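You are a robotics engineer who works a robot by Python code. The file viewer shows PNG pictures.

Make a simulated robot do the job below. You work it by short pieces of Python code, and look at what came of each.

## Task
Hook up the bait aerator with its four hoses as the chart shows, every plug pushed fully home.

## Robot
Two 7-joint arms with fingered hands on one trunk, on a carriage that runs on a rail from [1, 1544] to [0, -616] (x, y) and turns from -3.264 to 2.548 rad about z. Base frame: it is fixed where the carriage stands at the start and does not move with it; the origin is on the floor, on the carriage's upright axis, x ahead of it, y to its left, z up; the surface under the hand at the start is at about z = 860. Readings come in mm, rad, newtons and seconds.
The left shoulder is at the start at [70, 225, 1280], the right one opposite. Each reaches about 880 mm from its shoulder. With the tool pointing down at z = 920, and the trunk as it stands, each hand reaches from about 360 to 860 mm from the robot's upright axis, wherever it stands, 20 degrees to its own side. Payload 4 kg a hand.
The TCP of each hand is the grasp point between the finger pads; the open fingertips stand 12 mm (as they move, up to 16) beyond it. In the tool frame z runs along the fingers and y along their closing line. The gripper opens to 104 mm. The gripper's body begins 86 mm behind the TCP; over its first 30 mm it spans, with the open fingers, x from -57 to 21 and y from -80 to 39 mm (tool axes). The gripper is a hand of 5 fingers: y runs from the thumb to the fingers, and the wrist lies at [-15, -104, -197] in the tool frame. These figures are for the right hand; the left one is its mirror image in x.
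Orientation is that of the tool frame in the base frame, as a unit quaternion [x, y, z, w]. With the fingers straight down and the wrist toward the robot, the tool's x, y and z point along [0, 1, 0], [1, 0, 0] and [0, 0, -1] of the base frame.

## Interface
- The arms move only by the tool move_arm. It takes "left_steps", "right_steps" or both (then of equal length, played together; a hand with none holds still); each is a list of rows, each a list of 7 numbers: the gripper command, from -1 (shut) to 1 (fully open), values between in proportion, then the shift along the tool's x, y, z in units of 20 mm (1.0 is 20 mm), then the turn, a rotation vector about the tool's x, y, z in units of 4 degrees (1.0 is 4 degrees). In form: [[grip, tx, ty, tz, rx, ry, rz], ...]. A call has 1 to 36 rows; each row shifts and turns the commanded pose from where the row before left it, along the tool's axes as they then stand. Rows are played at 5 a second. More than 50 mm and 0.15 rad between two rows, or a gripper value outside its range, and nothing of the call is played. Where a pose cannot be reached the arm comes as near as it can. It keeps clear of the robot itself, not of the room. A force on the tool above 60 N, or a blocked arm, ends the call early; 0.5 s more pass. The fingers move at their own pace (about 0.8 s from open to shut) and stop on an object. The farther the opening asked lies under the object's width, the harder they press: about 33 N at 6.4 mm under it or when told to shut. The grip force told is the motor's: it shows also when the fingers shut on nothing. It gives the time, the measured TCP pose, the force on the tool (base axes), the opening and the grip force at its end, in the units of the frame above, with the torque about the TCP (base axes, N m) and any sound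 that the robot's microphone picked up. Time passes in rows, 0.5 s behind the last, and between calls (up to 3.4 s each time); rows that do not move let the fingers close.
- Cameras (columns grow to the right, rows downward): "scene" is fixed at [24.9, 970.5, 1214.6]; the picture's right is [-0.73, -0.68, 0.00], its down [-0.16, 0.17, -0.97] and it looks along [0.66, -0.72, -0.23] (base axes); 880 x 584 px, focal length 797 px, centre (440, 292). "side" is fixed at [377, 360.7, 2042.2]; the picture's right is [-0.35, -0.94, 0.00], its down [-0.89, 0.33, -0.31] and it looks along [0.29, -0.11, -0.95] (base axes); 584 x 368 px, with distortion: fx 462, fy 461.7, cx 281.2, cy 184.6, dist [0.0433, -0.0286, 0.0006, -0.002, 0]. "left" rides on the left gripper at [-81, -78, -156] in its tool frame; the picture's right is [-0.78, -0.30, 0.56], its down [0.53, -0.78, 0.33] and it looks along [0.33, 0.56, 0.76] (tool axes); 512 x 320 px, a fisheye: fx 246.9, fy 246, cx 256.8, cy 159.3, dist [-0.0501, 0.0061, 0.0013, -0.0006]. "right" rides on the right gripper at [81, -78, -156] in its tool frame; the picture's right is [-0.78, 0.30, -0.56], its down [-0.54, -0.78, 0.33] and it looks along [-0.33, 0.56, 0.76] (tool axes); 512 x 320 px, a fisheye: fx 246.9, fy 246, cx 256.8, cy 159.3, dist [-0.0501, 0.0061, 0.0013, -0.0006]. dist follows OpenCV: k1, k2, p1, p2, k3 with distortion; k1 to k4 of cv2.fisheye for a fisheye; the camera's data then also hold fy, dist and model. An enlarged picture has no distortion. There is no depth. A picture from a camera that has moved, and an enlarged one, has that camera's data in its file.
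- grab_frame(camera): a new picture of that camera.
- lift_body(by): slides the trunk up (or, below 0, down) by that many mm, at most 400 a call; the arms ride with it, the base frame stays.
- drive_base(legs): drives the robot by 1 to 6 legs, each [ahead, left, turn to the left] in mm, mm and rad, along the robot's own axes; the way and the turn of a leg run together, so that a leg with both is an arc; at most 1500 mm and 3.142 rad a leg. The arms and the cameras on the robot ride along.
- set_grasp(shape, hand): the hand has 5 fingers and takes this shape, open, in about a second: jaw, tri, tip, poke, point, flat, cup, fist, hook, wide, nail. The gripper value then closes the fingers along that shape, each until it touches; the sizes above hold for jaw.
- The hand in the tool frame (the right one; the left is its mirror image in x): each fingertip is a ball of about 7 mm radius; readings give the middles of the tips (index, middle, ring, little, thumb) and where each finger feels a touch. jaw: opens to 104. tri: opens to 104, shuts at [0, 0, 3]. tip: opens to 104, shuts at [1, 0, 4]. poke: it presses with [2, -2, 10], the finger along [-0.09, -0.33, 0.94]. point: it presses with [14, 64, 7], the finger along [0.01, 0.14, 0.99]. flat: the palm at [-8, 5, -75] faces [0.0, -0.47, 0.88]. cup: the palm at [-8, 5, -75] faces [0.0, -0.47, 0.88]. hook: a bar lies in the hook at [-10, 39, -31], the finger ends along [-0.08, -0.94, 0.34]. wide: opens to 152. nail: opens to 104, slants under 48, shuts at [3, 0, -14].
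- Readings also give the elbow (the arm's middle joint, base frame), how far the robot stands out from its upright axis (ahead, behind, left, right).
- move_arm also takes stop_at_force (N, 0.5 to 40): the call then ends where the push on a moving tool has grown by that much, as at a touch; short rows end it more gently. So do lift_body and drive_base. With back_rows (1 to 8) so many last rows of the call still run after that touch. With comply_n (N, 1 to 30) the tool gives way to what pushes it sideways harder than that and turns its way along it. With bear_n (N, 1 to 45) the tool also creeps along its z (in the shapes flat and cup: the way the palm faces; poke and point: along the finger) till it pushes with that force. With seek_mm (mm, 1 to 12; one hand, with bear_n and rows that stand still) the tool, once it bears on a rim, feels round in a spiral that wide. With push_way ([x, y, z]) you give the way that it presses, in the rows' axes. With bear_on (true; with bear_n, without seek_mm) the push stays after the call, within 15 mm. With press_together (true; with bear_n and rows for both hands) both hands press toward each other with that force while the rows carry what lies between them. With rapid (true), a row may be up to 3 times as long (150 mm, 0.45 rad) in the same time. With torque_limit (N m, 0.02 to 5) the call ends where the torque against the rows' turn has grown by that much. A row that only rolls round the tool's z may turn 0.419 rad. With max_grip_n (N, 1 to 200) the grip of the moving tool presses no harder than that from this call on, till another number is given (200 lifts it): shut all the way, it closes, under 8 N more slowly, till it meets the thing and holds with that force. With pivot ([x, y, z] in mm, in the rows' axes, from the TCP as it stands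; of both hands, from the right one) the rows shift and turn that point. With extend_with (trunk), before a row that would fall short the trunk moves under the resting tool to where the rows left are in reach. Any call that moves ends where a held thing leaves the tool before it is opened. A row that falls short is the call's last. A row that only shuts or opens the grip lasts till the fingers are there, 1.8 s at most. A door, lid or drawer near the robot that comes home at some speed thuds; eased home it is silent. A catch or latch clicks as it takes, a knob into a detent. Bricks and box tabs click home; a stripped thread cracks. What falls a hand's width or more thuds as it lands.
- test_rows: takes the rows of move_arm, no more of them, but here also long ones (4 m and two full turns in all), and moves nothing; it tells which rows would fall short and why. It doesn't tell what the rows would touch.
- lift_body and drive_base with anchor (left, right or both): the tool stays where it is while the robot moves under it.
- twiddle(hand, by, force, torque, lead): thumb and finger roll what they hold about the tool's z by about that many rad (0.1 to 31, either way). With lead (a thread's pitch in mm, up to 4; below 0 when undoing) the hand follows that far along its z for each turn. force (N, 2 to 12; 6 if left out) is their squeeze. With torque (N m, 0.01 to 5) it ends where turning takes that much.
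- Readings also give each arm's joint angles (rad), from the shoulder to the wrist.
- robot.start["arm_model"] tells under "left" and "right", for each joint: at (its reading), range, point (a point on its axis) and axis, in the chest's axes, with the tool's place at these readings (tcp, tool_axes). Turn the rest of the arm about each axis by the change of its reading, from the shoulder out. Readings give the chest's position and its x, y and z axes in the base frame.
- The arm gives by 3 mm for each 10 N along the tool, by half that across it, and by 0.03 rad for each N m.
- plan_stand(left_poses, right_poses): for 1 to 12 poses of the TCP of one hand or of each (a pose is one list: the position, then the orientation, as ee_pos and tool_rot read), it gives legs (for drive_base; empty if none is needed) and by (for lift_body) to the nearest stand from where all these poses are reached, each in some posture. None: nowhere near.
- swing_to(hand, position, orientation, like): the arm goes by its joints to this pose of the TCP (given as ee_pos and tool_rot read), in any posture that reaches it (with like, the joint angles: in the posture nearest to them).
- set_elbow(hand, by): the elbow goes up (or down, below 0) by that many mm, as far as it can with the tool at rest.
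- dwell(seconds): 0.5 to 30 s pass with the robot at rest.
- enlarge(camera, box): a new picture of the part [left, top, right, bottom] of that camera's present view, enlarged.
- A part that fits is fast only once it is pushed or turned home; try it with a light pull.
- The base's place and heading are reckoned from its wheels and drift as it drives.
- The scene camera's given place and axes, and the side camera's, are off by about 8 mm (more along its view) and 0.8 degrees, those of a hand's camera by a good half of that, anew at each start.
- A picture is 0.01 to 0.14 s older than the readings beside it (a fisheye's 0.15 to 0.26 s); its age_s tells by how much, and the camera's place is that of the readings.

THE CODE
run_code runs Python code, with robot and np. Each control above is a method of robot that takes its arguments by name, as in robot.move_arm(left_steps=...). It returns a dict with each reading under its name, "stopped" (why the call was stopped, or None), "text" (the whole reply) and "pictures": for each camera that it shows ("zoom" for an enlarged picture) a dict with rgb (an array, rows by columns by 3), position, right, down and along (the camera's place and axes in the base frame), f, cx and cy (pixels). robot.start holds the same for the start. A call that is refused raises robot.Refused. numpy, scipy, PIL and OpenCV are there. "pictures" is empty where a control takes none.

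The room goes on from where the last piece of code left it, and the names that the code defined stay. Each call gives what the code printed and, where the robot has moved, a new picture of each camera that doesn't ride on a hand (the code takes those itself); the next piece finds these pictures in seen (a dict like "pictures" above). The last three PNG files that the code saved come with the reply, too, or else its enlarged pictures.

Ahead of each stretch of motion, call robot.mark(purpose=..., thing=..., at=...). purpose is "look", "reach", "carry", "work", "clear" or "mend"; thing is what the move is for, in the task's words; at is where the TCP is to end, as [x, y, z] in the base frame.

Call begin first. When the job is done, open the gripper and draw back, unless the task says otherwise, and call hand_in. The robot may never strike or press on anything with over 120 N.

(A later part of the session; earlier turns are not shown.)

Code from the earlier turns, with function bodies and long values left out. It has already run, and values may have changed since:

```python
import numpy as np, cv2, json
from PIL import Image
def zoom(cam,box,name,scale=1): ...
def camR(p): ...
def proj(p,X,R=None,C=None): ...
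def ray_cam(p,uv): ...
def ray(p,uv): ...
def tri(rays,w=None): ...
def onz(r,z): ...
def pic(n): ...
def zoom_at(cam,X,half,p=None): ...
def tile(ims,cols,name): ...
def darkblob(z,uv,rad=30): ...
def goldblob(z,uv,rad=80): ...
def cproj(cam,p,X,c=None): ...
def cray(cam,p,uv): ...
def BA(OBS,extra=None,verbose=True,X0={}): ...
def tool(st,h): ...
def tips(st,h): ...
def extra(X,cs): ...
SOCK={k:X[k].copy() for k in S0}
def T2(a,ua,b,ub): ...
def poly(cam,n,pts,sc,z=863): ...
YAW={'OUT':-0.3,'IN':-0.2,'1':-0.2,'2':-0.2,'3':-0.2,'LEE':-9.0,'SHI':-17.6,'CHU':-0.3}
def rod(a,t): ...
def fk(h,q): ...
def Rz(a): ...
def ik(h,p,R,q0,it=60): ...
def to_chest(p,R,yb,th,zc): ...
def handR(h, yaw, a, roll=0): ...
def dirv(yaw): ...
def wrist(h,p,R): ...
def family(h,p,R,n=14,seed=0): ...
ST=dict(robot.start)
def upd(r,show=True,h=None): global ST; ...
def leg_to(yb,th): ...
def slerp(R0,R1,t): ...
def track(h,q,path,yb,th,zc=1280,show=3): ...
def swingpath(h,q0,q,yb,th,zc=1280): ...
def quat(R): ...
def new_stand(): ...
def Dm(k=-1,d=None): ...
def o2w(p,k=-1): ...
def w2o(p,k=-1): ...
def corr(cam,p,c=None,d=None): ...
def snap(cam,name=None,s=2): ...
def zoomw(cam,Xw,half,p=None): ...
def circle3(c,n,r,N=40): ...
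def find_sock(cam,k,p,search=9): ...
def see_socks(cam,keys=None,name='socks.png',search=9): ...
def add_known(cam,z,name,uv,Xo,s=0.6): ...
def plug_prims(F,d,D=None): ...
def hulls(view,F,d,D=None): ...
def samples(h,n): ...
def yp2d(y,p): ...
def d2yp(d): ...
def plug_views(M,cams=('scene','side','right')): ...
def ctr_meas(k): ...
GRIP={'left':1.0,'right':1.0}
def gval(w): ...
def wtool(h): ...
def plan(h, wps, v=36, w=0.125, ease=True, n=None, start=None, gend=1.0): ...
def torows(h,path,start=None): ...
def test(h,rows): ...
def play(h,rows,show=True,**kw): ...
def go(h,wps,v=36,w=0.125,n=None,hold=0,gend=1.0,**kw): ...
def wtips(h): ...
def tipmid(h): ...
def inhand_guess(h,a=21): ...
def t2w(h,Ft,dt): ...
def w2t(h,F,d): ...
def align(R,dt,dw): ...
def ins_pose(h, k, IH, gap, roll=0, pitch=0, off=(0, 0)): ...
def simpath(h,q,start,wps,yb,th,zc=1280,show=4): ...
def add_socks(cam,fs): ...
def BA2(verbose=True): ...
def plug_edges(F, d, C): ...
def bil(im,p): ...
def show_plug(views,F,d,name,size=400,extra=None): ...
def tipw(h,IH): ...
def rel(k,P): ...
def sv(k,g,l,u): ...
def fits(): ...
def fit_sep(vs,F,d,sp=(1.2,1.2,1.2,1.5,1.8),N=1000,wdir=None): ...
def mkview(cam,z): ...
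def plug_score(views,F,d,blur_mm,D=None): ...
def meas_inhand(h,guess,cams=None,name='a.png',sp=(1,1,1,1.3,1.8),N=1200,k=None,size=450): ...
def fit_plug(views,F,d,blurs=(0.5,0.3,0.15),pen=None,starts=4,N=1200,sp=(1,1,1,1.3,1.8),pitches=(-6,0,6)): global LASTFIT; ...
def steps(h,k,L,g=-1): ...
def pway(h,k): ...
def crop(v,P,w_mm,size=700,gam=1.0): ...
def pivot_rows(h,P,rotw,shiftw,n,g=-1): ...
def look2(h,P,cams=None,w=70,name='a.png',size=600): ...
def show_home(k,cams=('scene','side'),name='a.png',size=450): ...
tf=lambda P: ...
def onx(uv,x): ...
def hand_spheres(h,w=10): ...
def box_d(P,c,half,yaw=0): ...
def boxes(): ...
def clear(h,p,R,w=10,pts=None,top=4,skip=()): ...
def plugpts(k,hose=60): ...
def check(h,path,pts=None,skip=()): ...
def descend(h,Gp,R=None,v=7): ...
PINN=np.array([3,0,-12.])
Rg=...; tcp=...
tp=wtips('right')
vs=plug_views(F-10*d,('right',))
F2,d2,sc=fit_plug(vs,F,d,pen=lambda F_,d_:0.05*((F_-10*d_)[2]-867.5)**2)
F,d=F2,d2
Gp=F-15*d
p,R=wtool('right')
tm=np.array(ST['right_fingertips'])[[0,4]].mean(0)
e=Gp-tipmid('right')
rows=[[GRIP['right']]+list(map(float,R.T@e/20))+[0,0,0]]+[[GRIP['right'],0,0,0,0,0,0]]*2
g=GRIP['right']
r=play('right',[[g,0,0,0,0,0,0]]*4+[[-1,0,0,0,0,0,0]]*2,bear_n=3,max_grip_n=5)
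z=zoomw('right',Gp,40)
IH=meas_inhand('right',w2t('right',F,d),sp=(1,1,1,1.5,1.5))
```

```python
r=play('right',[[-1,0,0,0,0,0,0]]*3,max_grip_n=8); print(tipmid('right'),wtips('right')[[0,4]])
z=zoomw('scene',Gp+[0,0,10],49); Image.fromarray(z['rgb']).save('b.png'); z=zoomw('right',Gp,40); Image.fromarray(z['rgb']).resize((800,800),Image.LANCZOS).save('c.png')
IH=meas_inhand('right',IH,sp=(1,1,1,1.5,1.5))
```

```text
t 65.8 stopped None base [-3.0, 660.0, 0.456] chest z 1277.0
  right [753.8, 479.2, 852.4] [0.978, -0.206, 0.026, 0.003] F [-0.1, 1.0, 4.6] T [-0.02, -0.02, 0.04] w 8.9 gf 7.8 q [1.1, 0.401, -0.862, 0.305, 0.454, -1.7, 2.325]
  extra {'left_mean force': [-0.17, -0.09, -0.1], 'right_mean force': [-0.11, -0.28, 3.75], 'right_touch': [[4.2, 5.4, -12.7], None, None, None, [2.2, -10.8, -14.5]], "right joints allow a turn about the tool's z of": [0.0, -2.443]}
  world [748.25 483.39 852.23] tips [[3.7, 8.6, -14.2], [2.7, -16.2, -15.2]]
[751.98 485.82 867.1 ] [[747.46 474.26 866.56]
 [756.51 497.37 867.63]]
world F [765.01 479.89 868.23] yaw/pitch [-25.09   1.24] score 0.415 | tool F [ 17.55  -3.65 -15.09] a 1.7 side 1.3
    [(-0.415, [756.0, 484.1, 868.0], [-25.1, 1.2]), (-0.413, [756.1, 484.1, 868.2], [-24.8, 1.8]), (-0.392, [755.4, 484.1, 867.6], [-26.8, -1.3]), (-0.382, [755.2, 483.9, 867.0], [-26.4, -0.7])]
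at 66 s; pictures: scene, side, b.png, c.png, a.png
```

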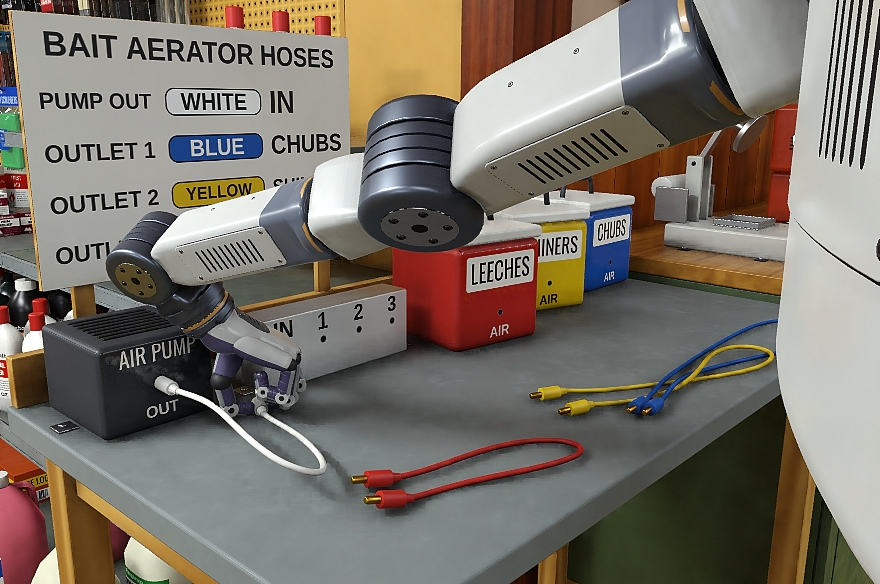

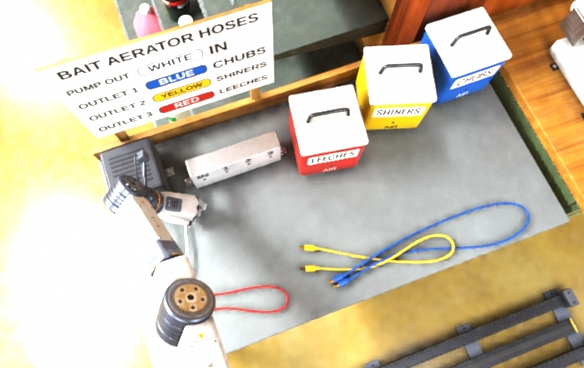

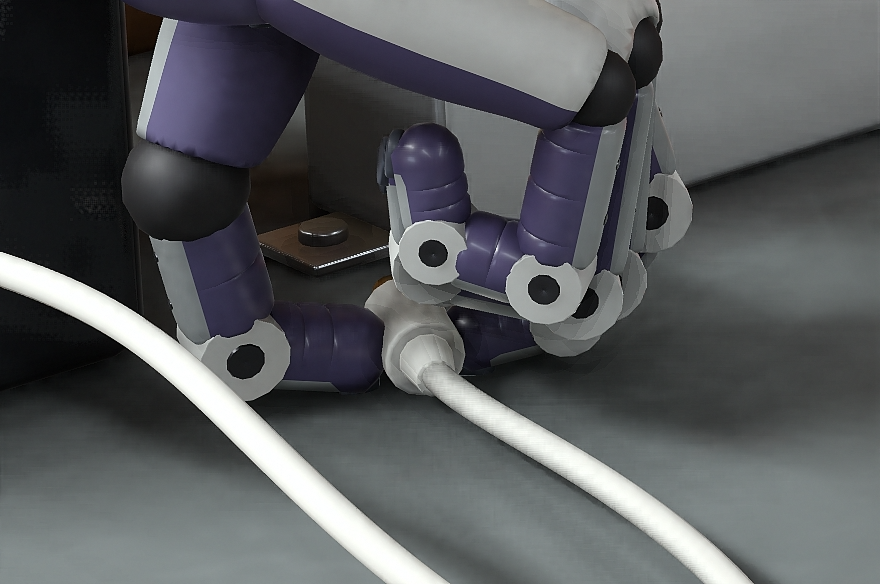

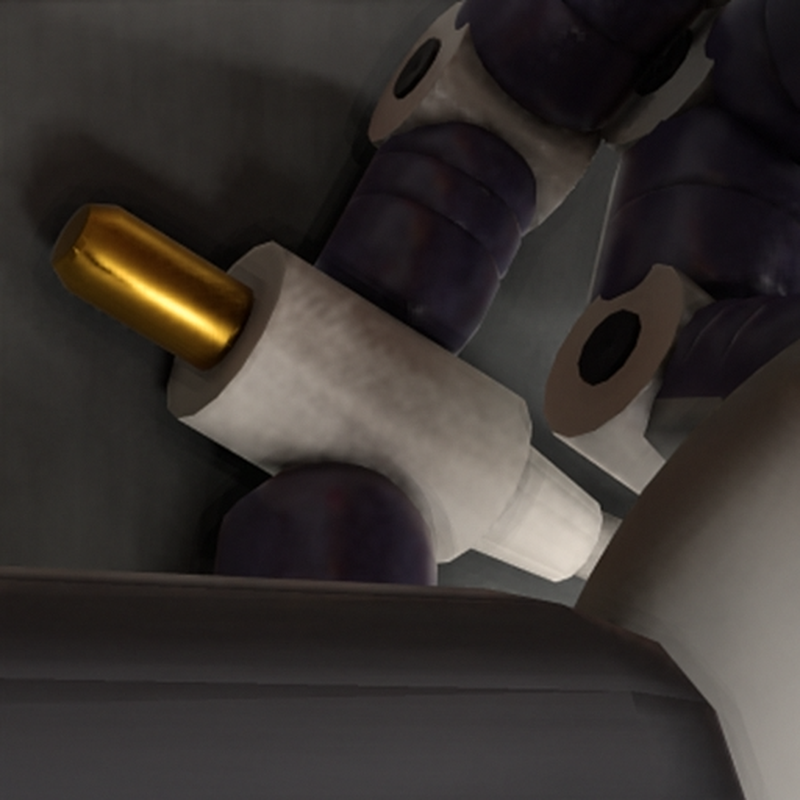

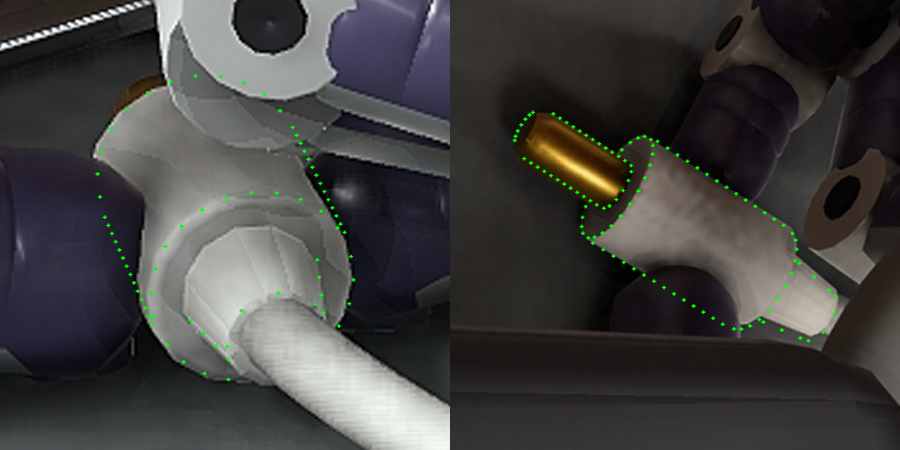

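```python
p,R=wtool('right'); up=list(map(float,R.T@np.array([0,0,8.])/20))
r=play('right',[[-1,0,0,0,0,0,0]]+[[-1]+up+[0,0,0]]*3+[[-1,0,0,0,0,0,0]],max_grip_n=22); print(tipmid('right'))
IH=meas_inhand('right',IH,sp=(1,1,1,1.5,2))
z=zoomw('scene',tipmid('right'),49); Image.fromarray(z['rgb']).save('b.png')
```

```text
t 67.3 stopped None base [-3.0, 660.0, 0.456] chest z 1277.8
  right [753.3, 479.6, 874.0] [0.978, -0.206, 0.026, 0.003] F [-0.3, 0.5, -0.1] T [-0.02, -0.02, -0.01] w 6.4 gf 21.9 q [1.07, 0.471, -0.843, 0.485, 0.464, -1.812, 2.349]
  extra {'right_touch': [[3.9, 5.4, -14.2], None, None, None, [3.3, -9.2, -14.8]], "right joints allow a turn about the tool's z of": [0.0, -2.443]}
  world [747.75 483.79 873.83] tips [[4.0, 8.8, -13.8], [3.1, -14.3, -15.4]]
[751.38 485.11 888.61]
world F [764.25 479.1  890.04] yaw/pitch [-22.76   2.14] score 0.449 | tool F [ 17.8   -2.45 -15.29] a 0.8 side -1.1
    [(-0.449, [755.0, 483.0, 889.7], [-22.8, 2.1]), (-0.449, [755.0, 483.0, 889.7], [-22.8, 2.2]), (-0.448, [755.0, 483.0, 889.7], [-22.9, 1.8]), (-0.437, [755.2, 483.1, 890.0], [-22.5, 2.5])]
at 68 s; pictures: scene, side, a.png, b.png
```

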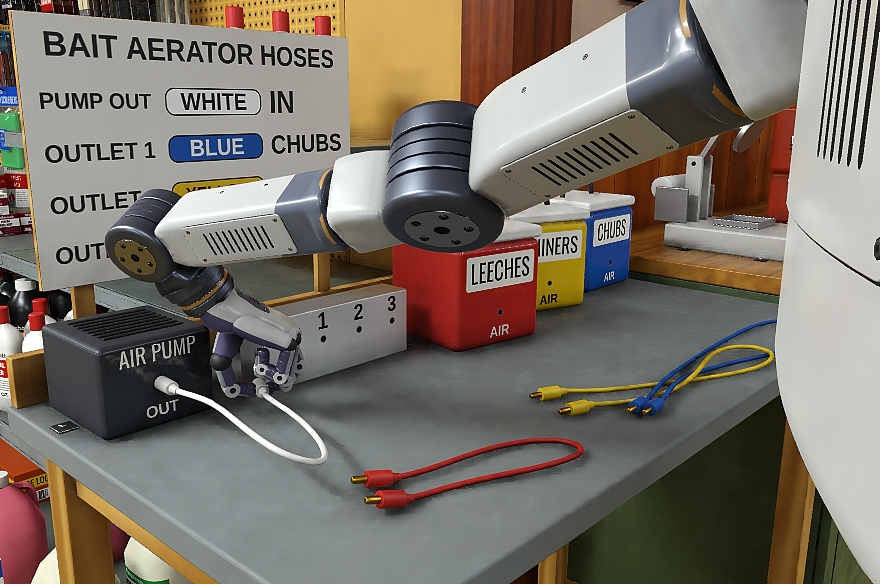

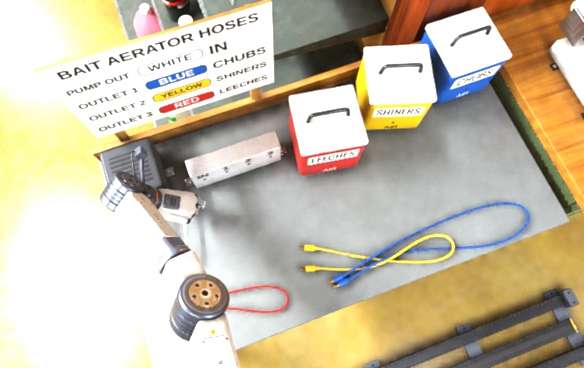

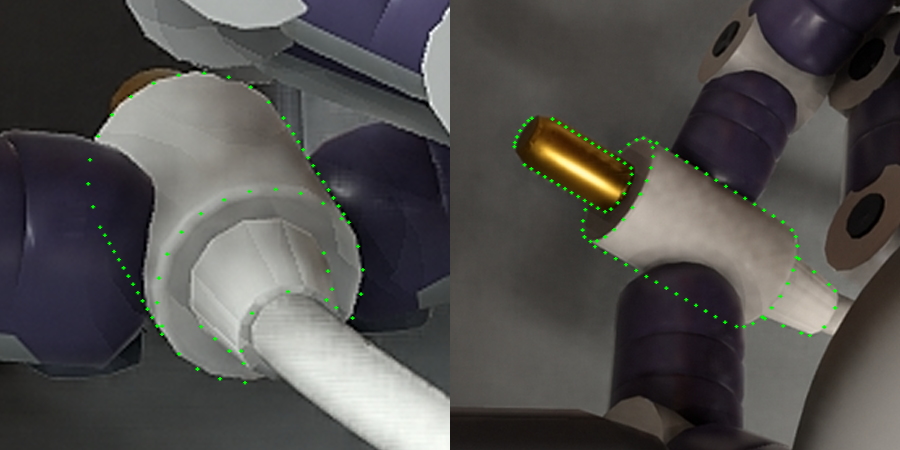

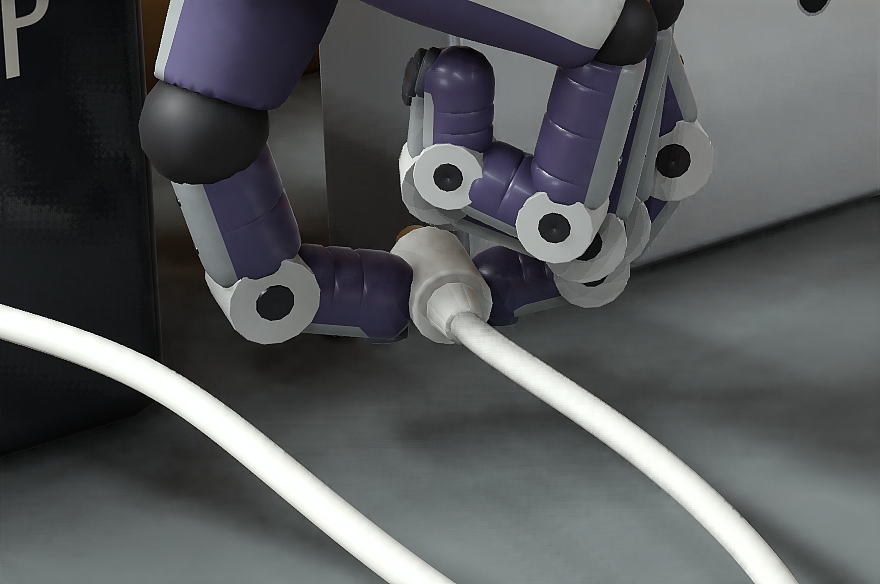

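```python
def hand_spheres(h,w=10):
    o=(w-9)/2; sx=1 if h=='right' else -1
    S=[(4,10+o,-14,7),(4,29+o,-19,9.5),(5,43+o*.6,-42,10.5),(9,26,-84,14),(3,-14-o,-15,7),(3,-37-o*.8,-16,10),(5,-48-o*.2,-46,12),(4,-39,-72,16),(3,-28,-95,18),
       (-9,-3,-56,7),(-9,0,-36,9.5),(-10,24,-36,10),(-25,-4,-63,7),(-25,0,-43,9.5),(-27,22,-40,10),(-38,-5,-69,7),(-39,-6,-52,9.5),(-43,13,-46,10),(-43,20,-82,12),(-12,24,-87,14),(-28,22,-85,14),
       (3,0,-105,21),(-38,0,-103,18),(-15,-45,-125,38),(-15,-75,-160,42),(-15,-104,-197,55),(81,-78,-156,27),(50,-75,-155,14)]
    S=np.array(S,float); S[:,0]*=sx; return S
robot.mark(purpose='carry',thing='white hose plug to IN',at=[float(v) for v in w2o(ins_pose('right','IN',IH,-14,8)[0])])
p,R=wtool('right'); p1,R1=ins_pose('right','IN',IH,9,roll=8)
wps=[(p1,R1,-1)]
path=plan('right',wps+[ins_pose('right','IN',IH,-14,8)+(-1,)],v=16,w=0.09); check('right',path,plugpts('OUT')); print(test('right',torows('right',path))[:200])
r=go('right',wps,v=16,w=0.09,hold=1)
IH=meas_inhand('right',IH,k='IN')
z=zoomw('scene',SOCK['IN']+sv('IN',20,0,0),49); Image.fromarray(z['rgb']).save('b.png')
```

```text
min clearance (3.7, 'manifold', 2) row 7 of 8
every row is in reach
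right fingertips at the last pose, as now bent (base frame): [[788.0, 403.0, 907.0], [775.0, 408.0, 953.0], [759.0, 410.0, 960.0], [747.0, 411.0, 965.0], [788.0, 425.0, 912.0]]
t 69.1 stopped None base [-3.0, 660.0, 0.456] chest z 1277.8
  right [763.1, 414.0, 895.5] [0.997, -0.01, 0.006, -0.07] F [0.5, 0.7, 0.4] T [-0.01, 0.02, -0.04] w 6.3 gf 21.8 q [0.906, 0.785, -0.773, 0.918, 0.579, -1.716, 1.995]
  extra {'right_touch': [[3.6, 4.9, -13.1], None, None, None, [3.0, -9.7, -14.7]], "right joints allow a turn about the tool's z of": [0.349, -1.745]}
  world [757.51 418.18 895.33] tips [[4.0, 8.8, -13.8], [3.1, -14.3, -15.4]]
world F [774.23 418.65 910.44] yaw/pitch [-1.36  0.83] score 0.383 | tool F [ 16.86  -2.91 -14.67] a -0.2 side 0.1
    [(-0.383, [764.2, 418.9, 910.3], [-1.4, 0.8]), (-0.382, [764.2, 418.9, 910.4], [-1.2, 1.2]), (-0.381, [764.2, 418.8, 910.3], [-1.5, 1.0]), (-0.38, [764.2, 419.0, 910.4], [-1.3, 1.3])]
TIP rel (gap,left,up) [ 8.14 -0.08  0.66] pinch rel [35.45  0.3   0.23]
at 73 s; pictures: scene, side, a.png, b.png
```

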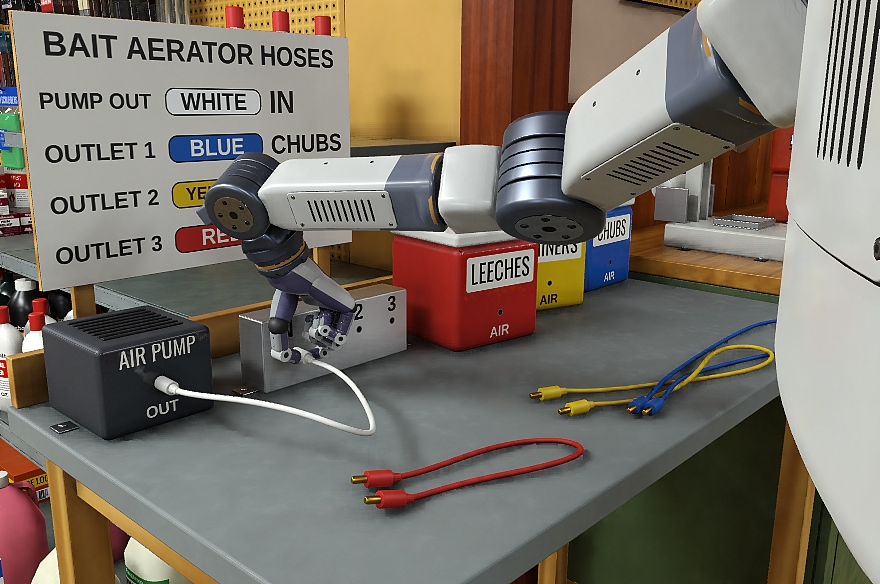

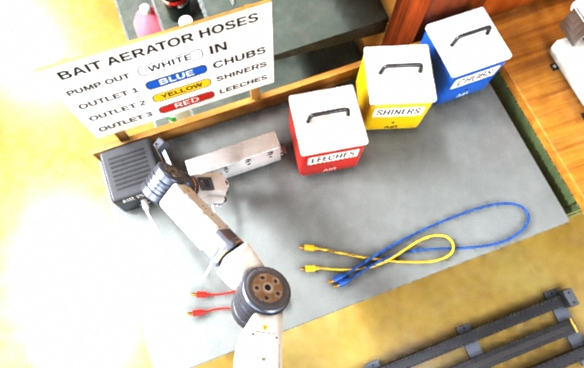

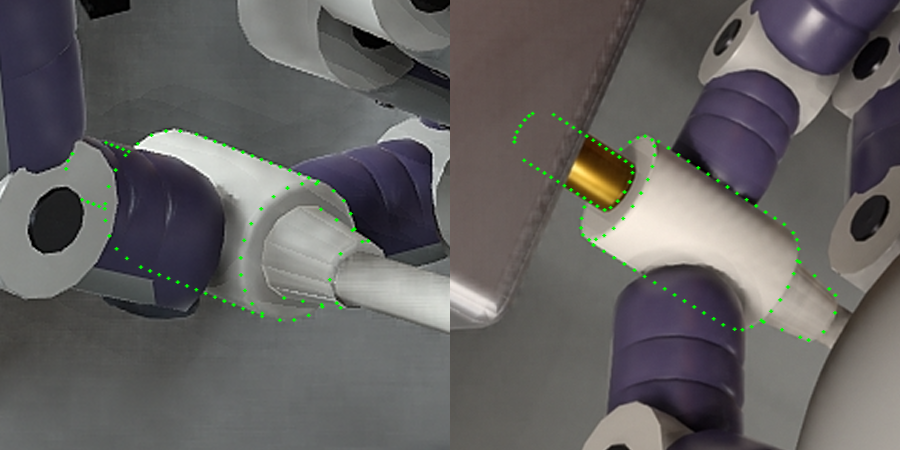

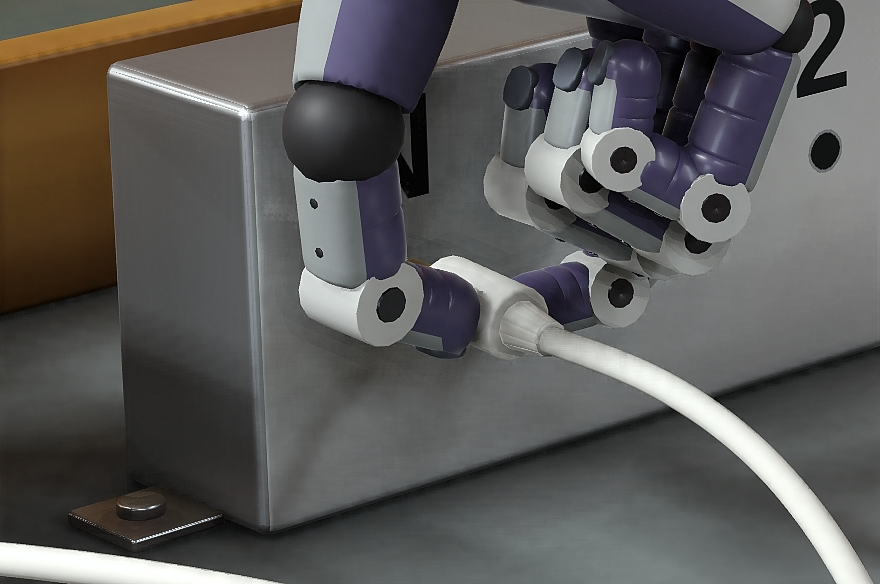

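```python
robot.mark(purpose='work',thing='white hose plug into IN',at=[float(v) for v in w2o(ins_pose('right','IN',IH,-14,8)[0])])
L=[(3.5,0.1,-0.4),(3,0.1,-0.3)]+[(1.8,0,0)]*6
r=play('right',steps('right','IN',L),stop_at_force=7,max_grip_n=28)
print(rel('IN',tipw('right',IH)))
z=zoomw('scene',SOCK['IN']+sv('IN',20,0,0),49); Image.fromarray(z['rgb']).save('b.png')
F,d=t2w('right',*IH); vs=plug_views(F-8*d,('scene','right')); show_plug(vs,F,d,'a.png',450);
```

```text
t 75.2 stopped None base [-3.0, 660.0, 0.456] chest z 1277.8
  right [776.9, 411.8, 894.7] [0.997, -0.012, 0.006, -0.071] F [-2.8, 0.2, -1.0] T [0.02, 0.0, -0.01] w 6.2 gf 28.0 q [0.963, 0.737, -0.785, 0.787, 0.552, -1.672, 1.948]
  extra {'right_touch': [[3.0, 5.1, -13.8], None, None, None, [1.0, -10.0, -15.4]], "right joints allow a turn about the tool's z of": [0.175, -2.793]}
  world [771.31 415.97 894.53] tips [[3.9, 8.8, -14.2], [1.9, -14.0, -15.3]]
[-5.67 -2.39 -0.14]
at 76 s; pictures: scene, side, b.png, a.png
```

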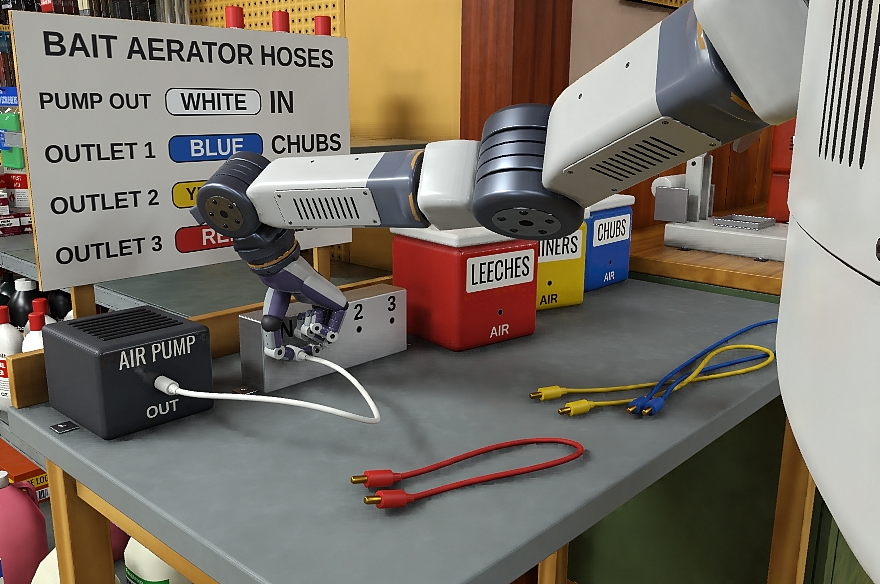

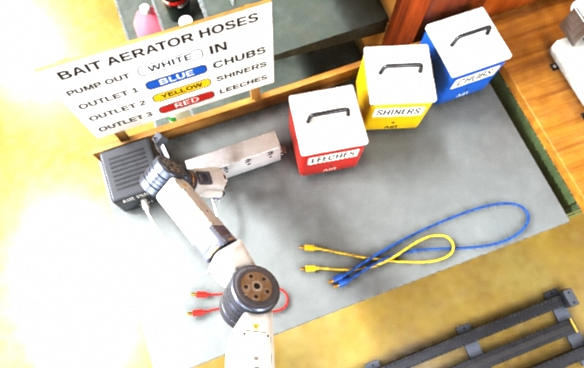

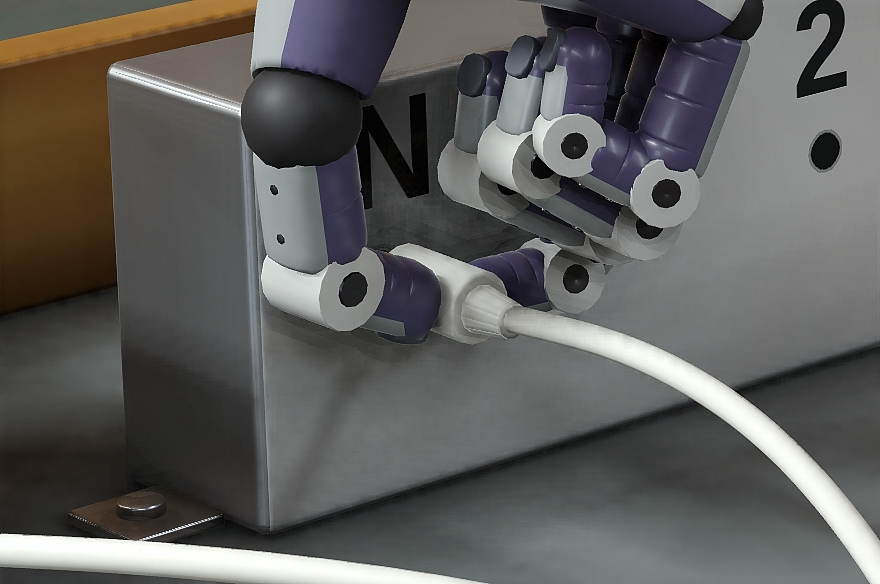

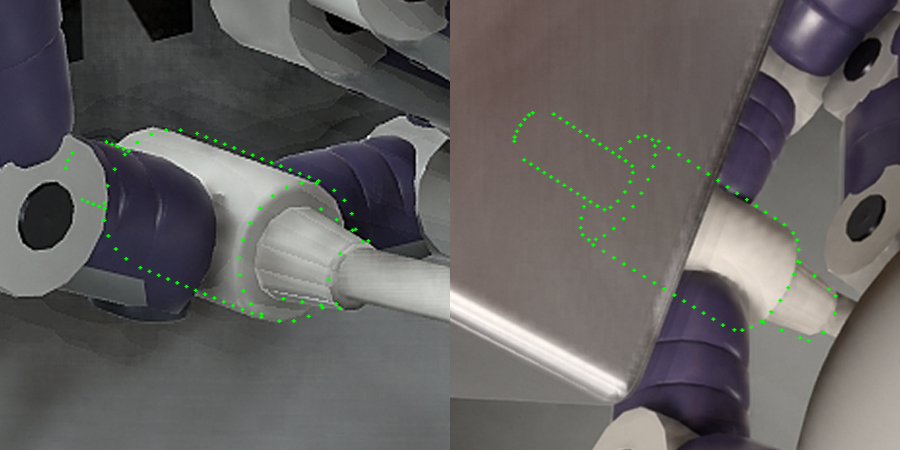

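```python
def push_rows(h,k,fwd,left=0,up=0,lean=0,step=1.5,nlean=4):
    n=int(np.ceil(abs(fwd)/step)); p,R=wtool(h); P=tipmid(h); lat=np.cross([0,0,1.],dirv(YAW[k])); path=[]
    for i in range(1,n+1):
        t=min(1,i/nlean); Q=rod(lat,-np.radians(lean)*t); path.append((P+Q@(p-P)+sv(k,-fwd*i/n,left*t,up*t),Q@R,-1))
    return torows(h,path)
r=play('right',push_rows('right','IN',13,left=0.8,lean=4),stop_at_force=16)
print(rel('IN',tipw('right',IH)),rel('IN',tipmid('right')))
show_home('IN',('scene','right'));
```

```text
t 78.0 stopped None base [-3.0, 660.0, 0.456] chest z 1277.8
  right [787.3, 413.2, 894.7] [0.997, -0.01, 0.042, -0.069] F [-12.8, -1.1, -1.1] T [0.01, -0.17, -0.13] w 5.6 gf 28.3 q [0.951, 0.737, -0.78, 0.801, 0.525, -1.62, 1.988]
  extra {'right_touch': [[3.2, 5.0, -13.9], None, None, None, [-0.2, -9.5, -15.5]], "right joints allow a turn about the tool's z of": [0.349, -1.745], 'heard': 'snap'}
  world [781.71 417.36 894.53] tips [[4.3, 9.1, -13.0], [0.1, -13.2, -15.1]]
[-14.88  -0.92   2.03] [13.63 -1.   -1.12]
at 78 s; pictures: scene, side, a.png
```

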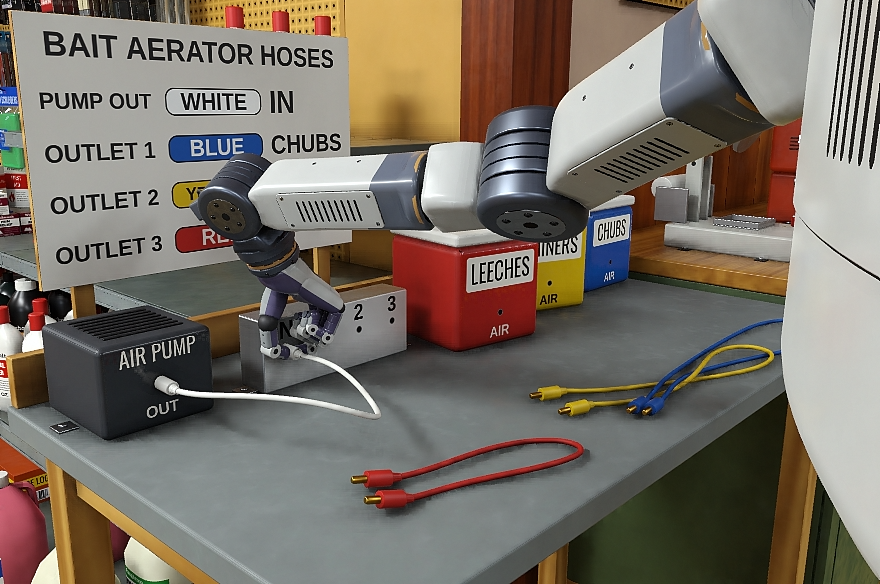

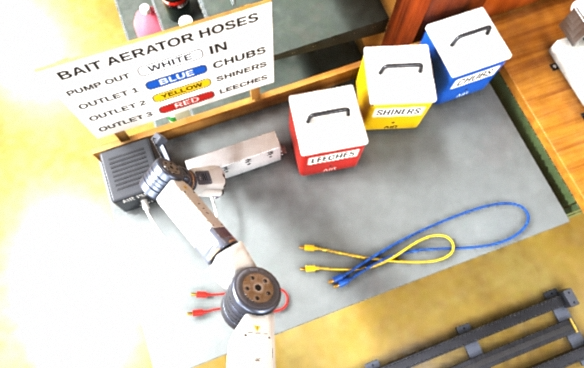

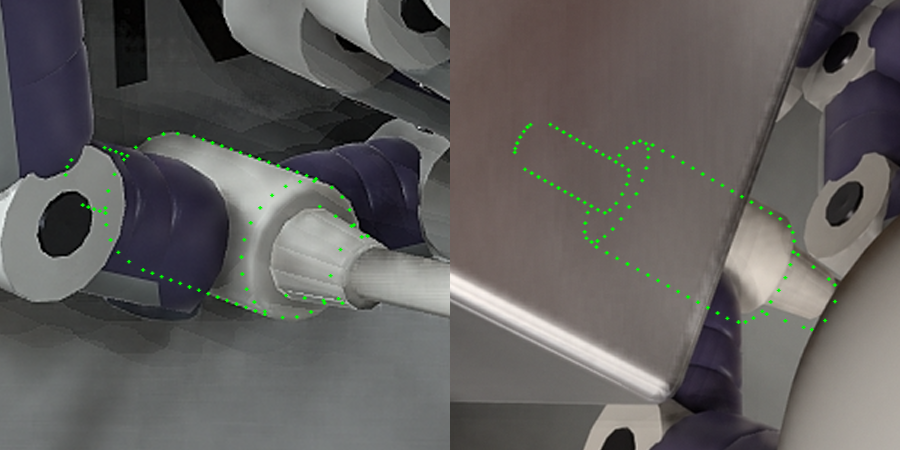

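```python
r=play('right',steps('right','IN',[(-2.2,0.1,0)]*4+[(0,0,0)]*2))
print(rel('IN',tipmid('right')))
show_home('IN',('scene','right'));
```

```text
t 79.2 stopped None base [-3.0, 660.0, 0.456] chest z 1278.5
  right [785.1, 413.2, 896.1] [0.997, -0.008, 0.04, -0.071] F [3.1, -0.4, -1.2] T [0.0, 0.11, 0.0] w 5.5 gf 28.1 q [0.93, 0.756, -0.771, 0.852, 0.532, -1.637, 2.0]
  extra {'left_mean force': [0.03, -0.07, -0.17], 'right_mean force': [3.38, -0.57, -0.24], 'right_touch': [[4.1, 5.1, -13.9], None, None, None, [1.6, -9.3, -15.1]], "right joints allow a turn about the tool's z of": [0.349, -1.745]}
  world [779.51 417.37 895.93] tips [[4.3, 9.1, -13.0], [2.0, -13.9, -15.0]]
[14.82 -0.72  0.36]
at 79 s; pictures: scene, side, a.png
```

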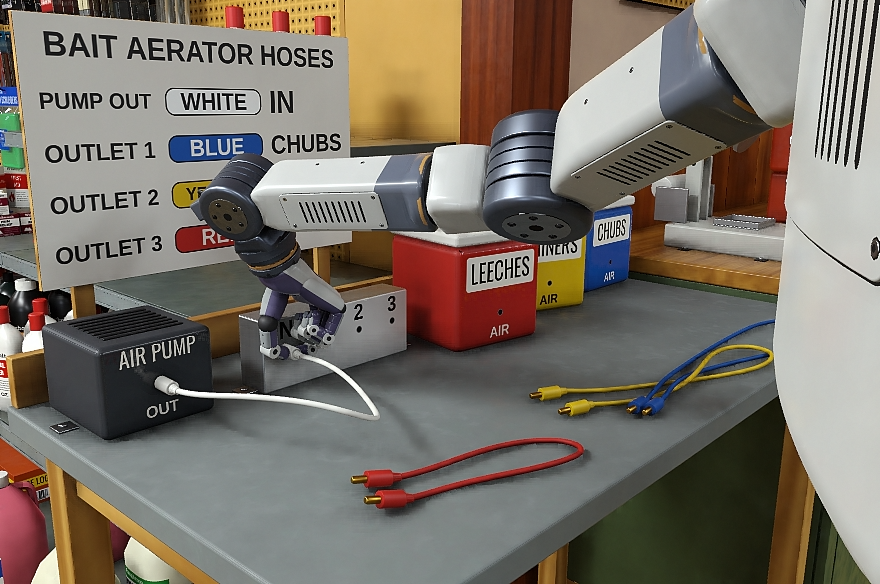

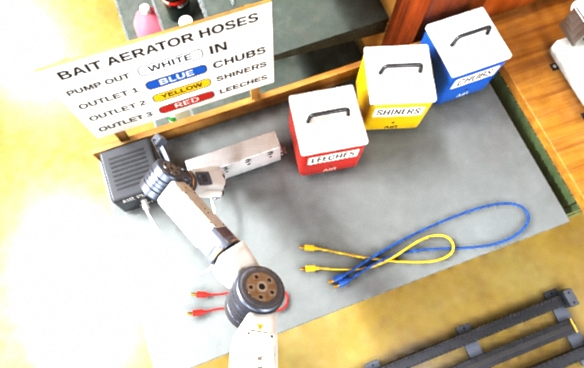

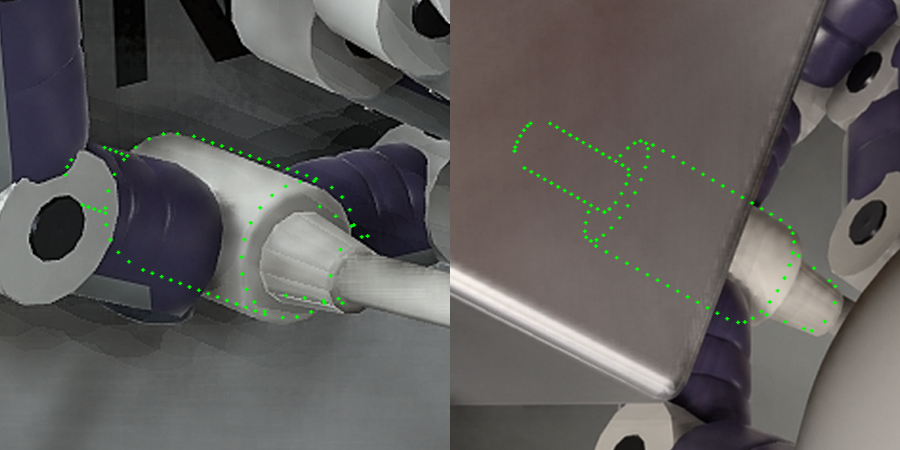

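```python
BP={}; ims=[]
for k in('B1','B2'):
    F,d=ctr_meas(k); vs=plug_views(F-8*d,('scene','side')); F2,d2,sc=fit_plug(vs,F,d,sp=(0.8,0.8,0.5,1,1),N=600); print(k,F2,d2yp(d2),sc); BP[k]=(F2,d2); ims+=show_plug(vs,F2,d2,None,400)
tile(ims,2,'a.png')
z=zoomw('side',np.array([465,150,865]),31); im=cv2.resize(z['rgb'],None,fx=2,fy=2,interpolation=cv2.INTER_CUBIC)
def grid(cam,z,im,sc,xs,ys,zz=865,lab=True):
    for x in xs:
        for y in ys:
            u,v=cproj(cam,z,np.array([x,y,zz]))[0]*sc
            if 0<u<im.shape[1] and 0<v<im.shape[0]:
                cv2.drawMarker(im,(int(u),int(v)),(255,0,255),cv2.MARKER_CROSS,7,1)
                if lab: cv2.putText(im,'%d,%d'%(x,y),(int(u)+3,int(v)-3),0,0.33,(200,0,200),1,cv2.LINE_AA)
    return im
Image.fromarray(grid('side',z,im,2,range(400,560,20),range(40,280,20))).save('b.png')
p,R=wtool('right'); F,d=BP['B2']; Rg=handR('right',94.5,0,0)
wps=[(p+[-14,0,32],R,gval(27)),(np.array([640,330,950.]),slerp(R,Rg,0.45),gval(60)),(np.array([430,160,915.]),Rg,gval(56)),(np.array([434,168,852.]),Rg,gval(56))]
path=plan('right',wps,v=36); print(len(path),test('right',torows('right',path)))
track('right',ST['right_joint angles'],[(a,b) for a,b,g in path],660+4.7,26.1,1278);
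```

```text
B1 [447.17 196.91 868.86] [95.    1.99] 0.6410778760910034
B2 [432.77 188.2  868.46] [95.13  0.53] 0.6656464338302612
18 every row is in reach
right fingertips at the last pose, as now bent (base frame): [[447.0, 171.0, 864.0], [437.0, 157.0, 910.0], [436.0, 140.0, 917.0], [435.0, 129.0, 921.0], [424.0, 167.0, 866.0]]
0 [ 0.91  0.81 -0.75  0.98  0.56 -1.72  2.03] err 0.0 step 0.13 elb [ 272. -461. -140.]
3 [ 0.7   1.08 -0.72  1.45  0.67 -1.69  1.94] err 0.0 step 0.15 elb [ 192. -519. -121.]
6 [ 0.39  1.5  -0.71  1.8   0.82 -1.3   1.85] err 0.0 step 0.17 elb [  98. -563.  -29.]
9 [ 0.26  1.96 -1.08  2.02  0.63 -0.65  1.98] err 0.0 step 0.22 elb [  50. -546.  111.]
12 [ 0.74  2.15 -1.78  1.99 -0.1  -0.2   2.11] err 0.0 step 0.22 elb [ -48. -520.  123.]
15 [ 1.15  2.21 -2.1   1.84 -0.32  0.06  1.88] err 0.0 step 0.09 elb [-106. -509.   68.]
17 [ 1.34  2.15 -2.29  1.77 -0.31  0.02  1.81] err 0.0 step 0.07 elb [-101. -518.   27.]
at 79 s; pictures: scene, side, a.png, b.png
```

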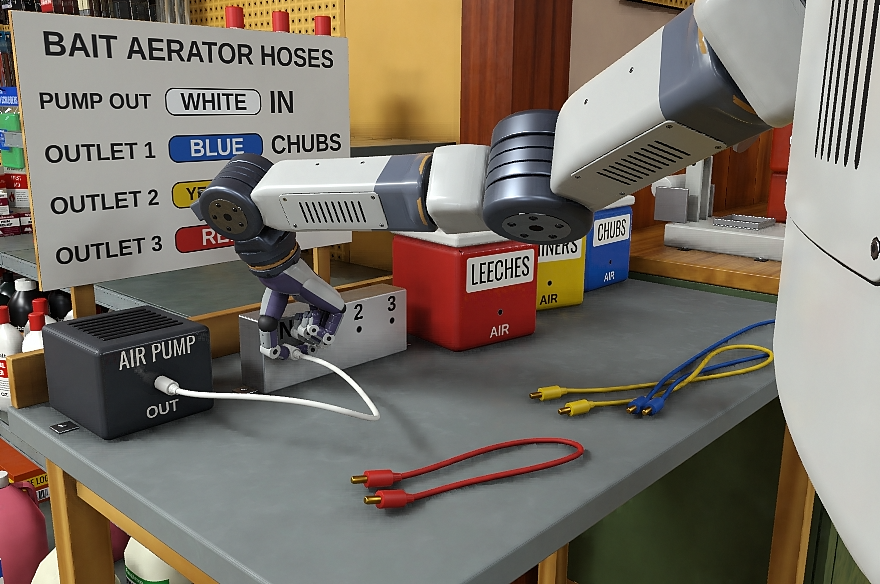

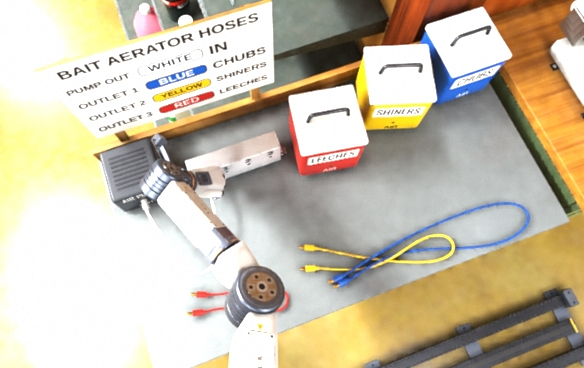

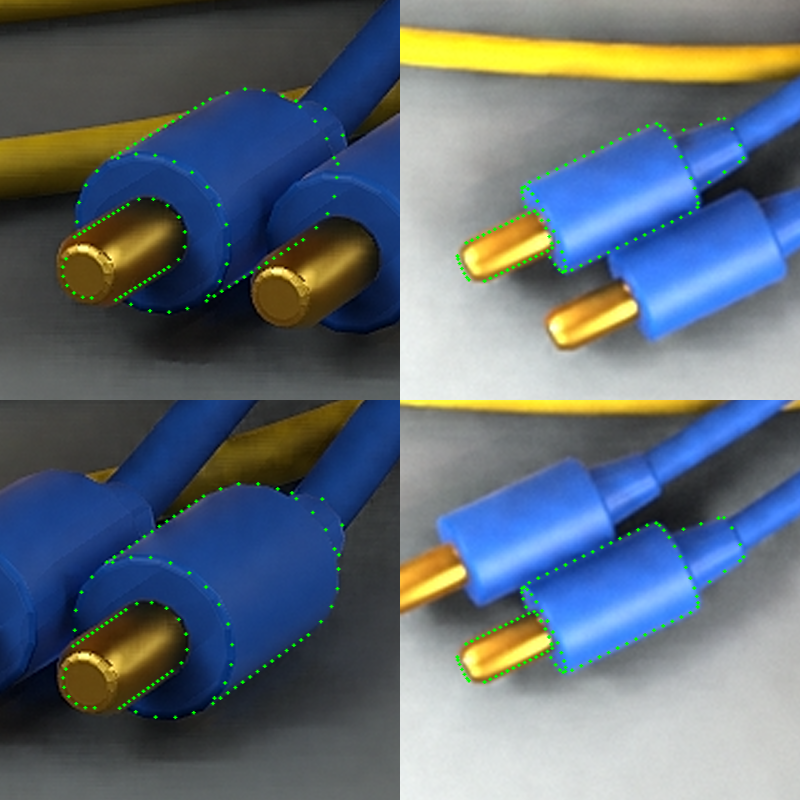

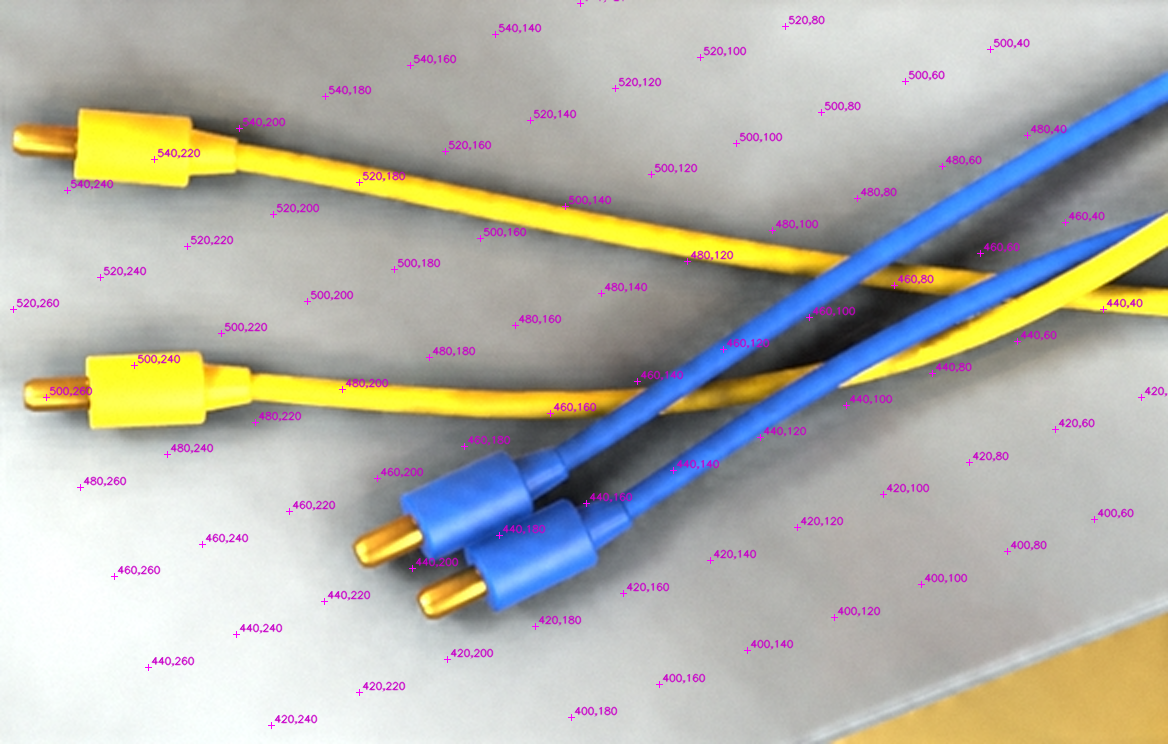

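```python
p,R=wtool('right'); Rs=handR('right',95,0,3); g60=gval(62); IDX=np.array([1.0,38,3.8])
gapP=np.array([444.3,147,893.])
wps=[(p+[-12,0,30],R,gval(27)),(np.array([650,320,945.]),slerp(R,Rs,0.42),g60),(np.array([470,190,935.]),slerp(R,Rs,0.93),g60),(gapP-Rs@IDX,Rs,g60)]
path=plan('right',wps,v=36); check('right',path,plugpts('IN'))
back=plan('right',[(np.array([434,168,852.]),handR('right',95,0,0),-1),(np.array([450,200,900.]),handR('right',90,0,0),-1),(np.array([620,340,900.]),handR('right',35,0,5),-1),(np.array([780,358,895.]),handR('right',0,0,12),-1)],v=100,w=0.3,start=path[-1][:2])
print(len(path),len(back),test('right',torows('right',path+back))[:300])
g=gval(27)
robot.mark(purpose='clear',thing='white hose plug in IN',at=[float(v) for v in w2o(p+[-12,0,30])])
play('right',[[g,0,0,0,0,0,0]]*2,show=False)
robot.mark(purpose='reach',thing='blue hose plugs',at=[float(v) for v in w2o(gapP-Rs@IDX)])
r=go('right',wps,v=36,hold=1); print(wtips('right')[[0,4]])
show_home('IN',('scene','side'),'b.png')
ims=[]
for k in('B1','B2'):
    F,d=BP[k]; vs=plug_views(F-8*d,('right',)); F2,d2,sc=fit_plug(vs,F,d,sp=(1.5,1.5,0.3,1,1),N=800,pen=lambda F_,d_:0.05*((F_-10*d_)[2]-868.3)**2); print(k,F2-F,d2yp(d2),sc); ims+=show_plug(vs,F2,d2,None,400)
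tile(ims,2,'a.png'); snap('right','r');
```

```text
min clearance (9.2, 'INplug', 0) row 0 of 18
18 8 every row is in reach
right fingertips at the last pose, as now bent (base frame): [[789.0, 344.0, 905.0], [776.0, 345.0, 952.0], [759.0, 346.0, 960.0], [748.0, 347.0, 964.0], [787.0, 366.0, 912.0]]
t 85.6 stopped None base [-3.0, 660.0, 0.456] chest z 1275.2
  right [411.6, 140.5, 895.9] [0.676, 0.737, -0.02, -0.018] F [-0.5, 0.6, 0.0] T [-0.04, 0.0, 0.01] w 61.7 gf 0.1 q [1.047, 2.194, -2.086, 1.791, 0.047, 0.131, 1.538]
  extra {"right joints allow a turn about the tool's z of": [2.793, -6.283]}
  world [405.82 144.93 895.73] tips [[-0.1, 37.8, -3.6], [0.4, -38.8, -4.9]]
[[443.62 148.07 897.29]
 [367.44 142.04 902.71]]
B1 [-1.53  4.69  0.31] [96.54  5.27] 0.5968047208172086
B2 [-1.1   4.75 -0.48] [94.32 -1.15] 0.6780552523423918
at 86 s; pictures: scene, side, b.png, a.png, r.png
```

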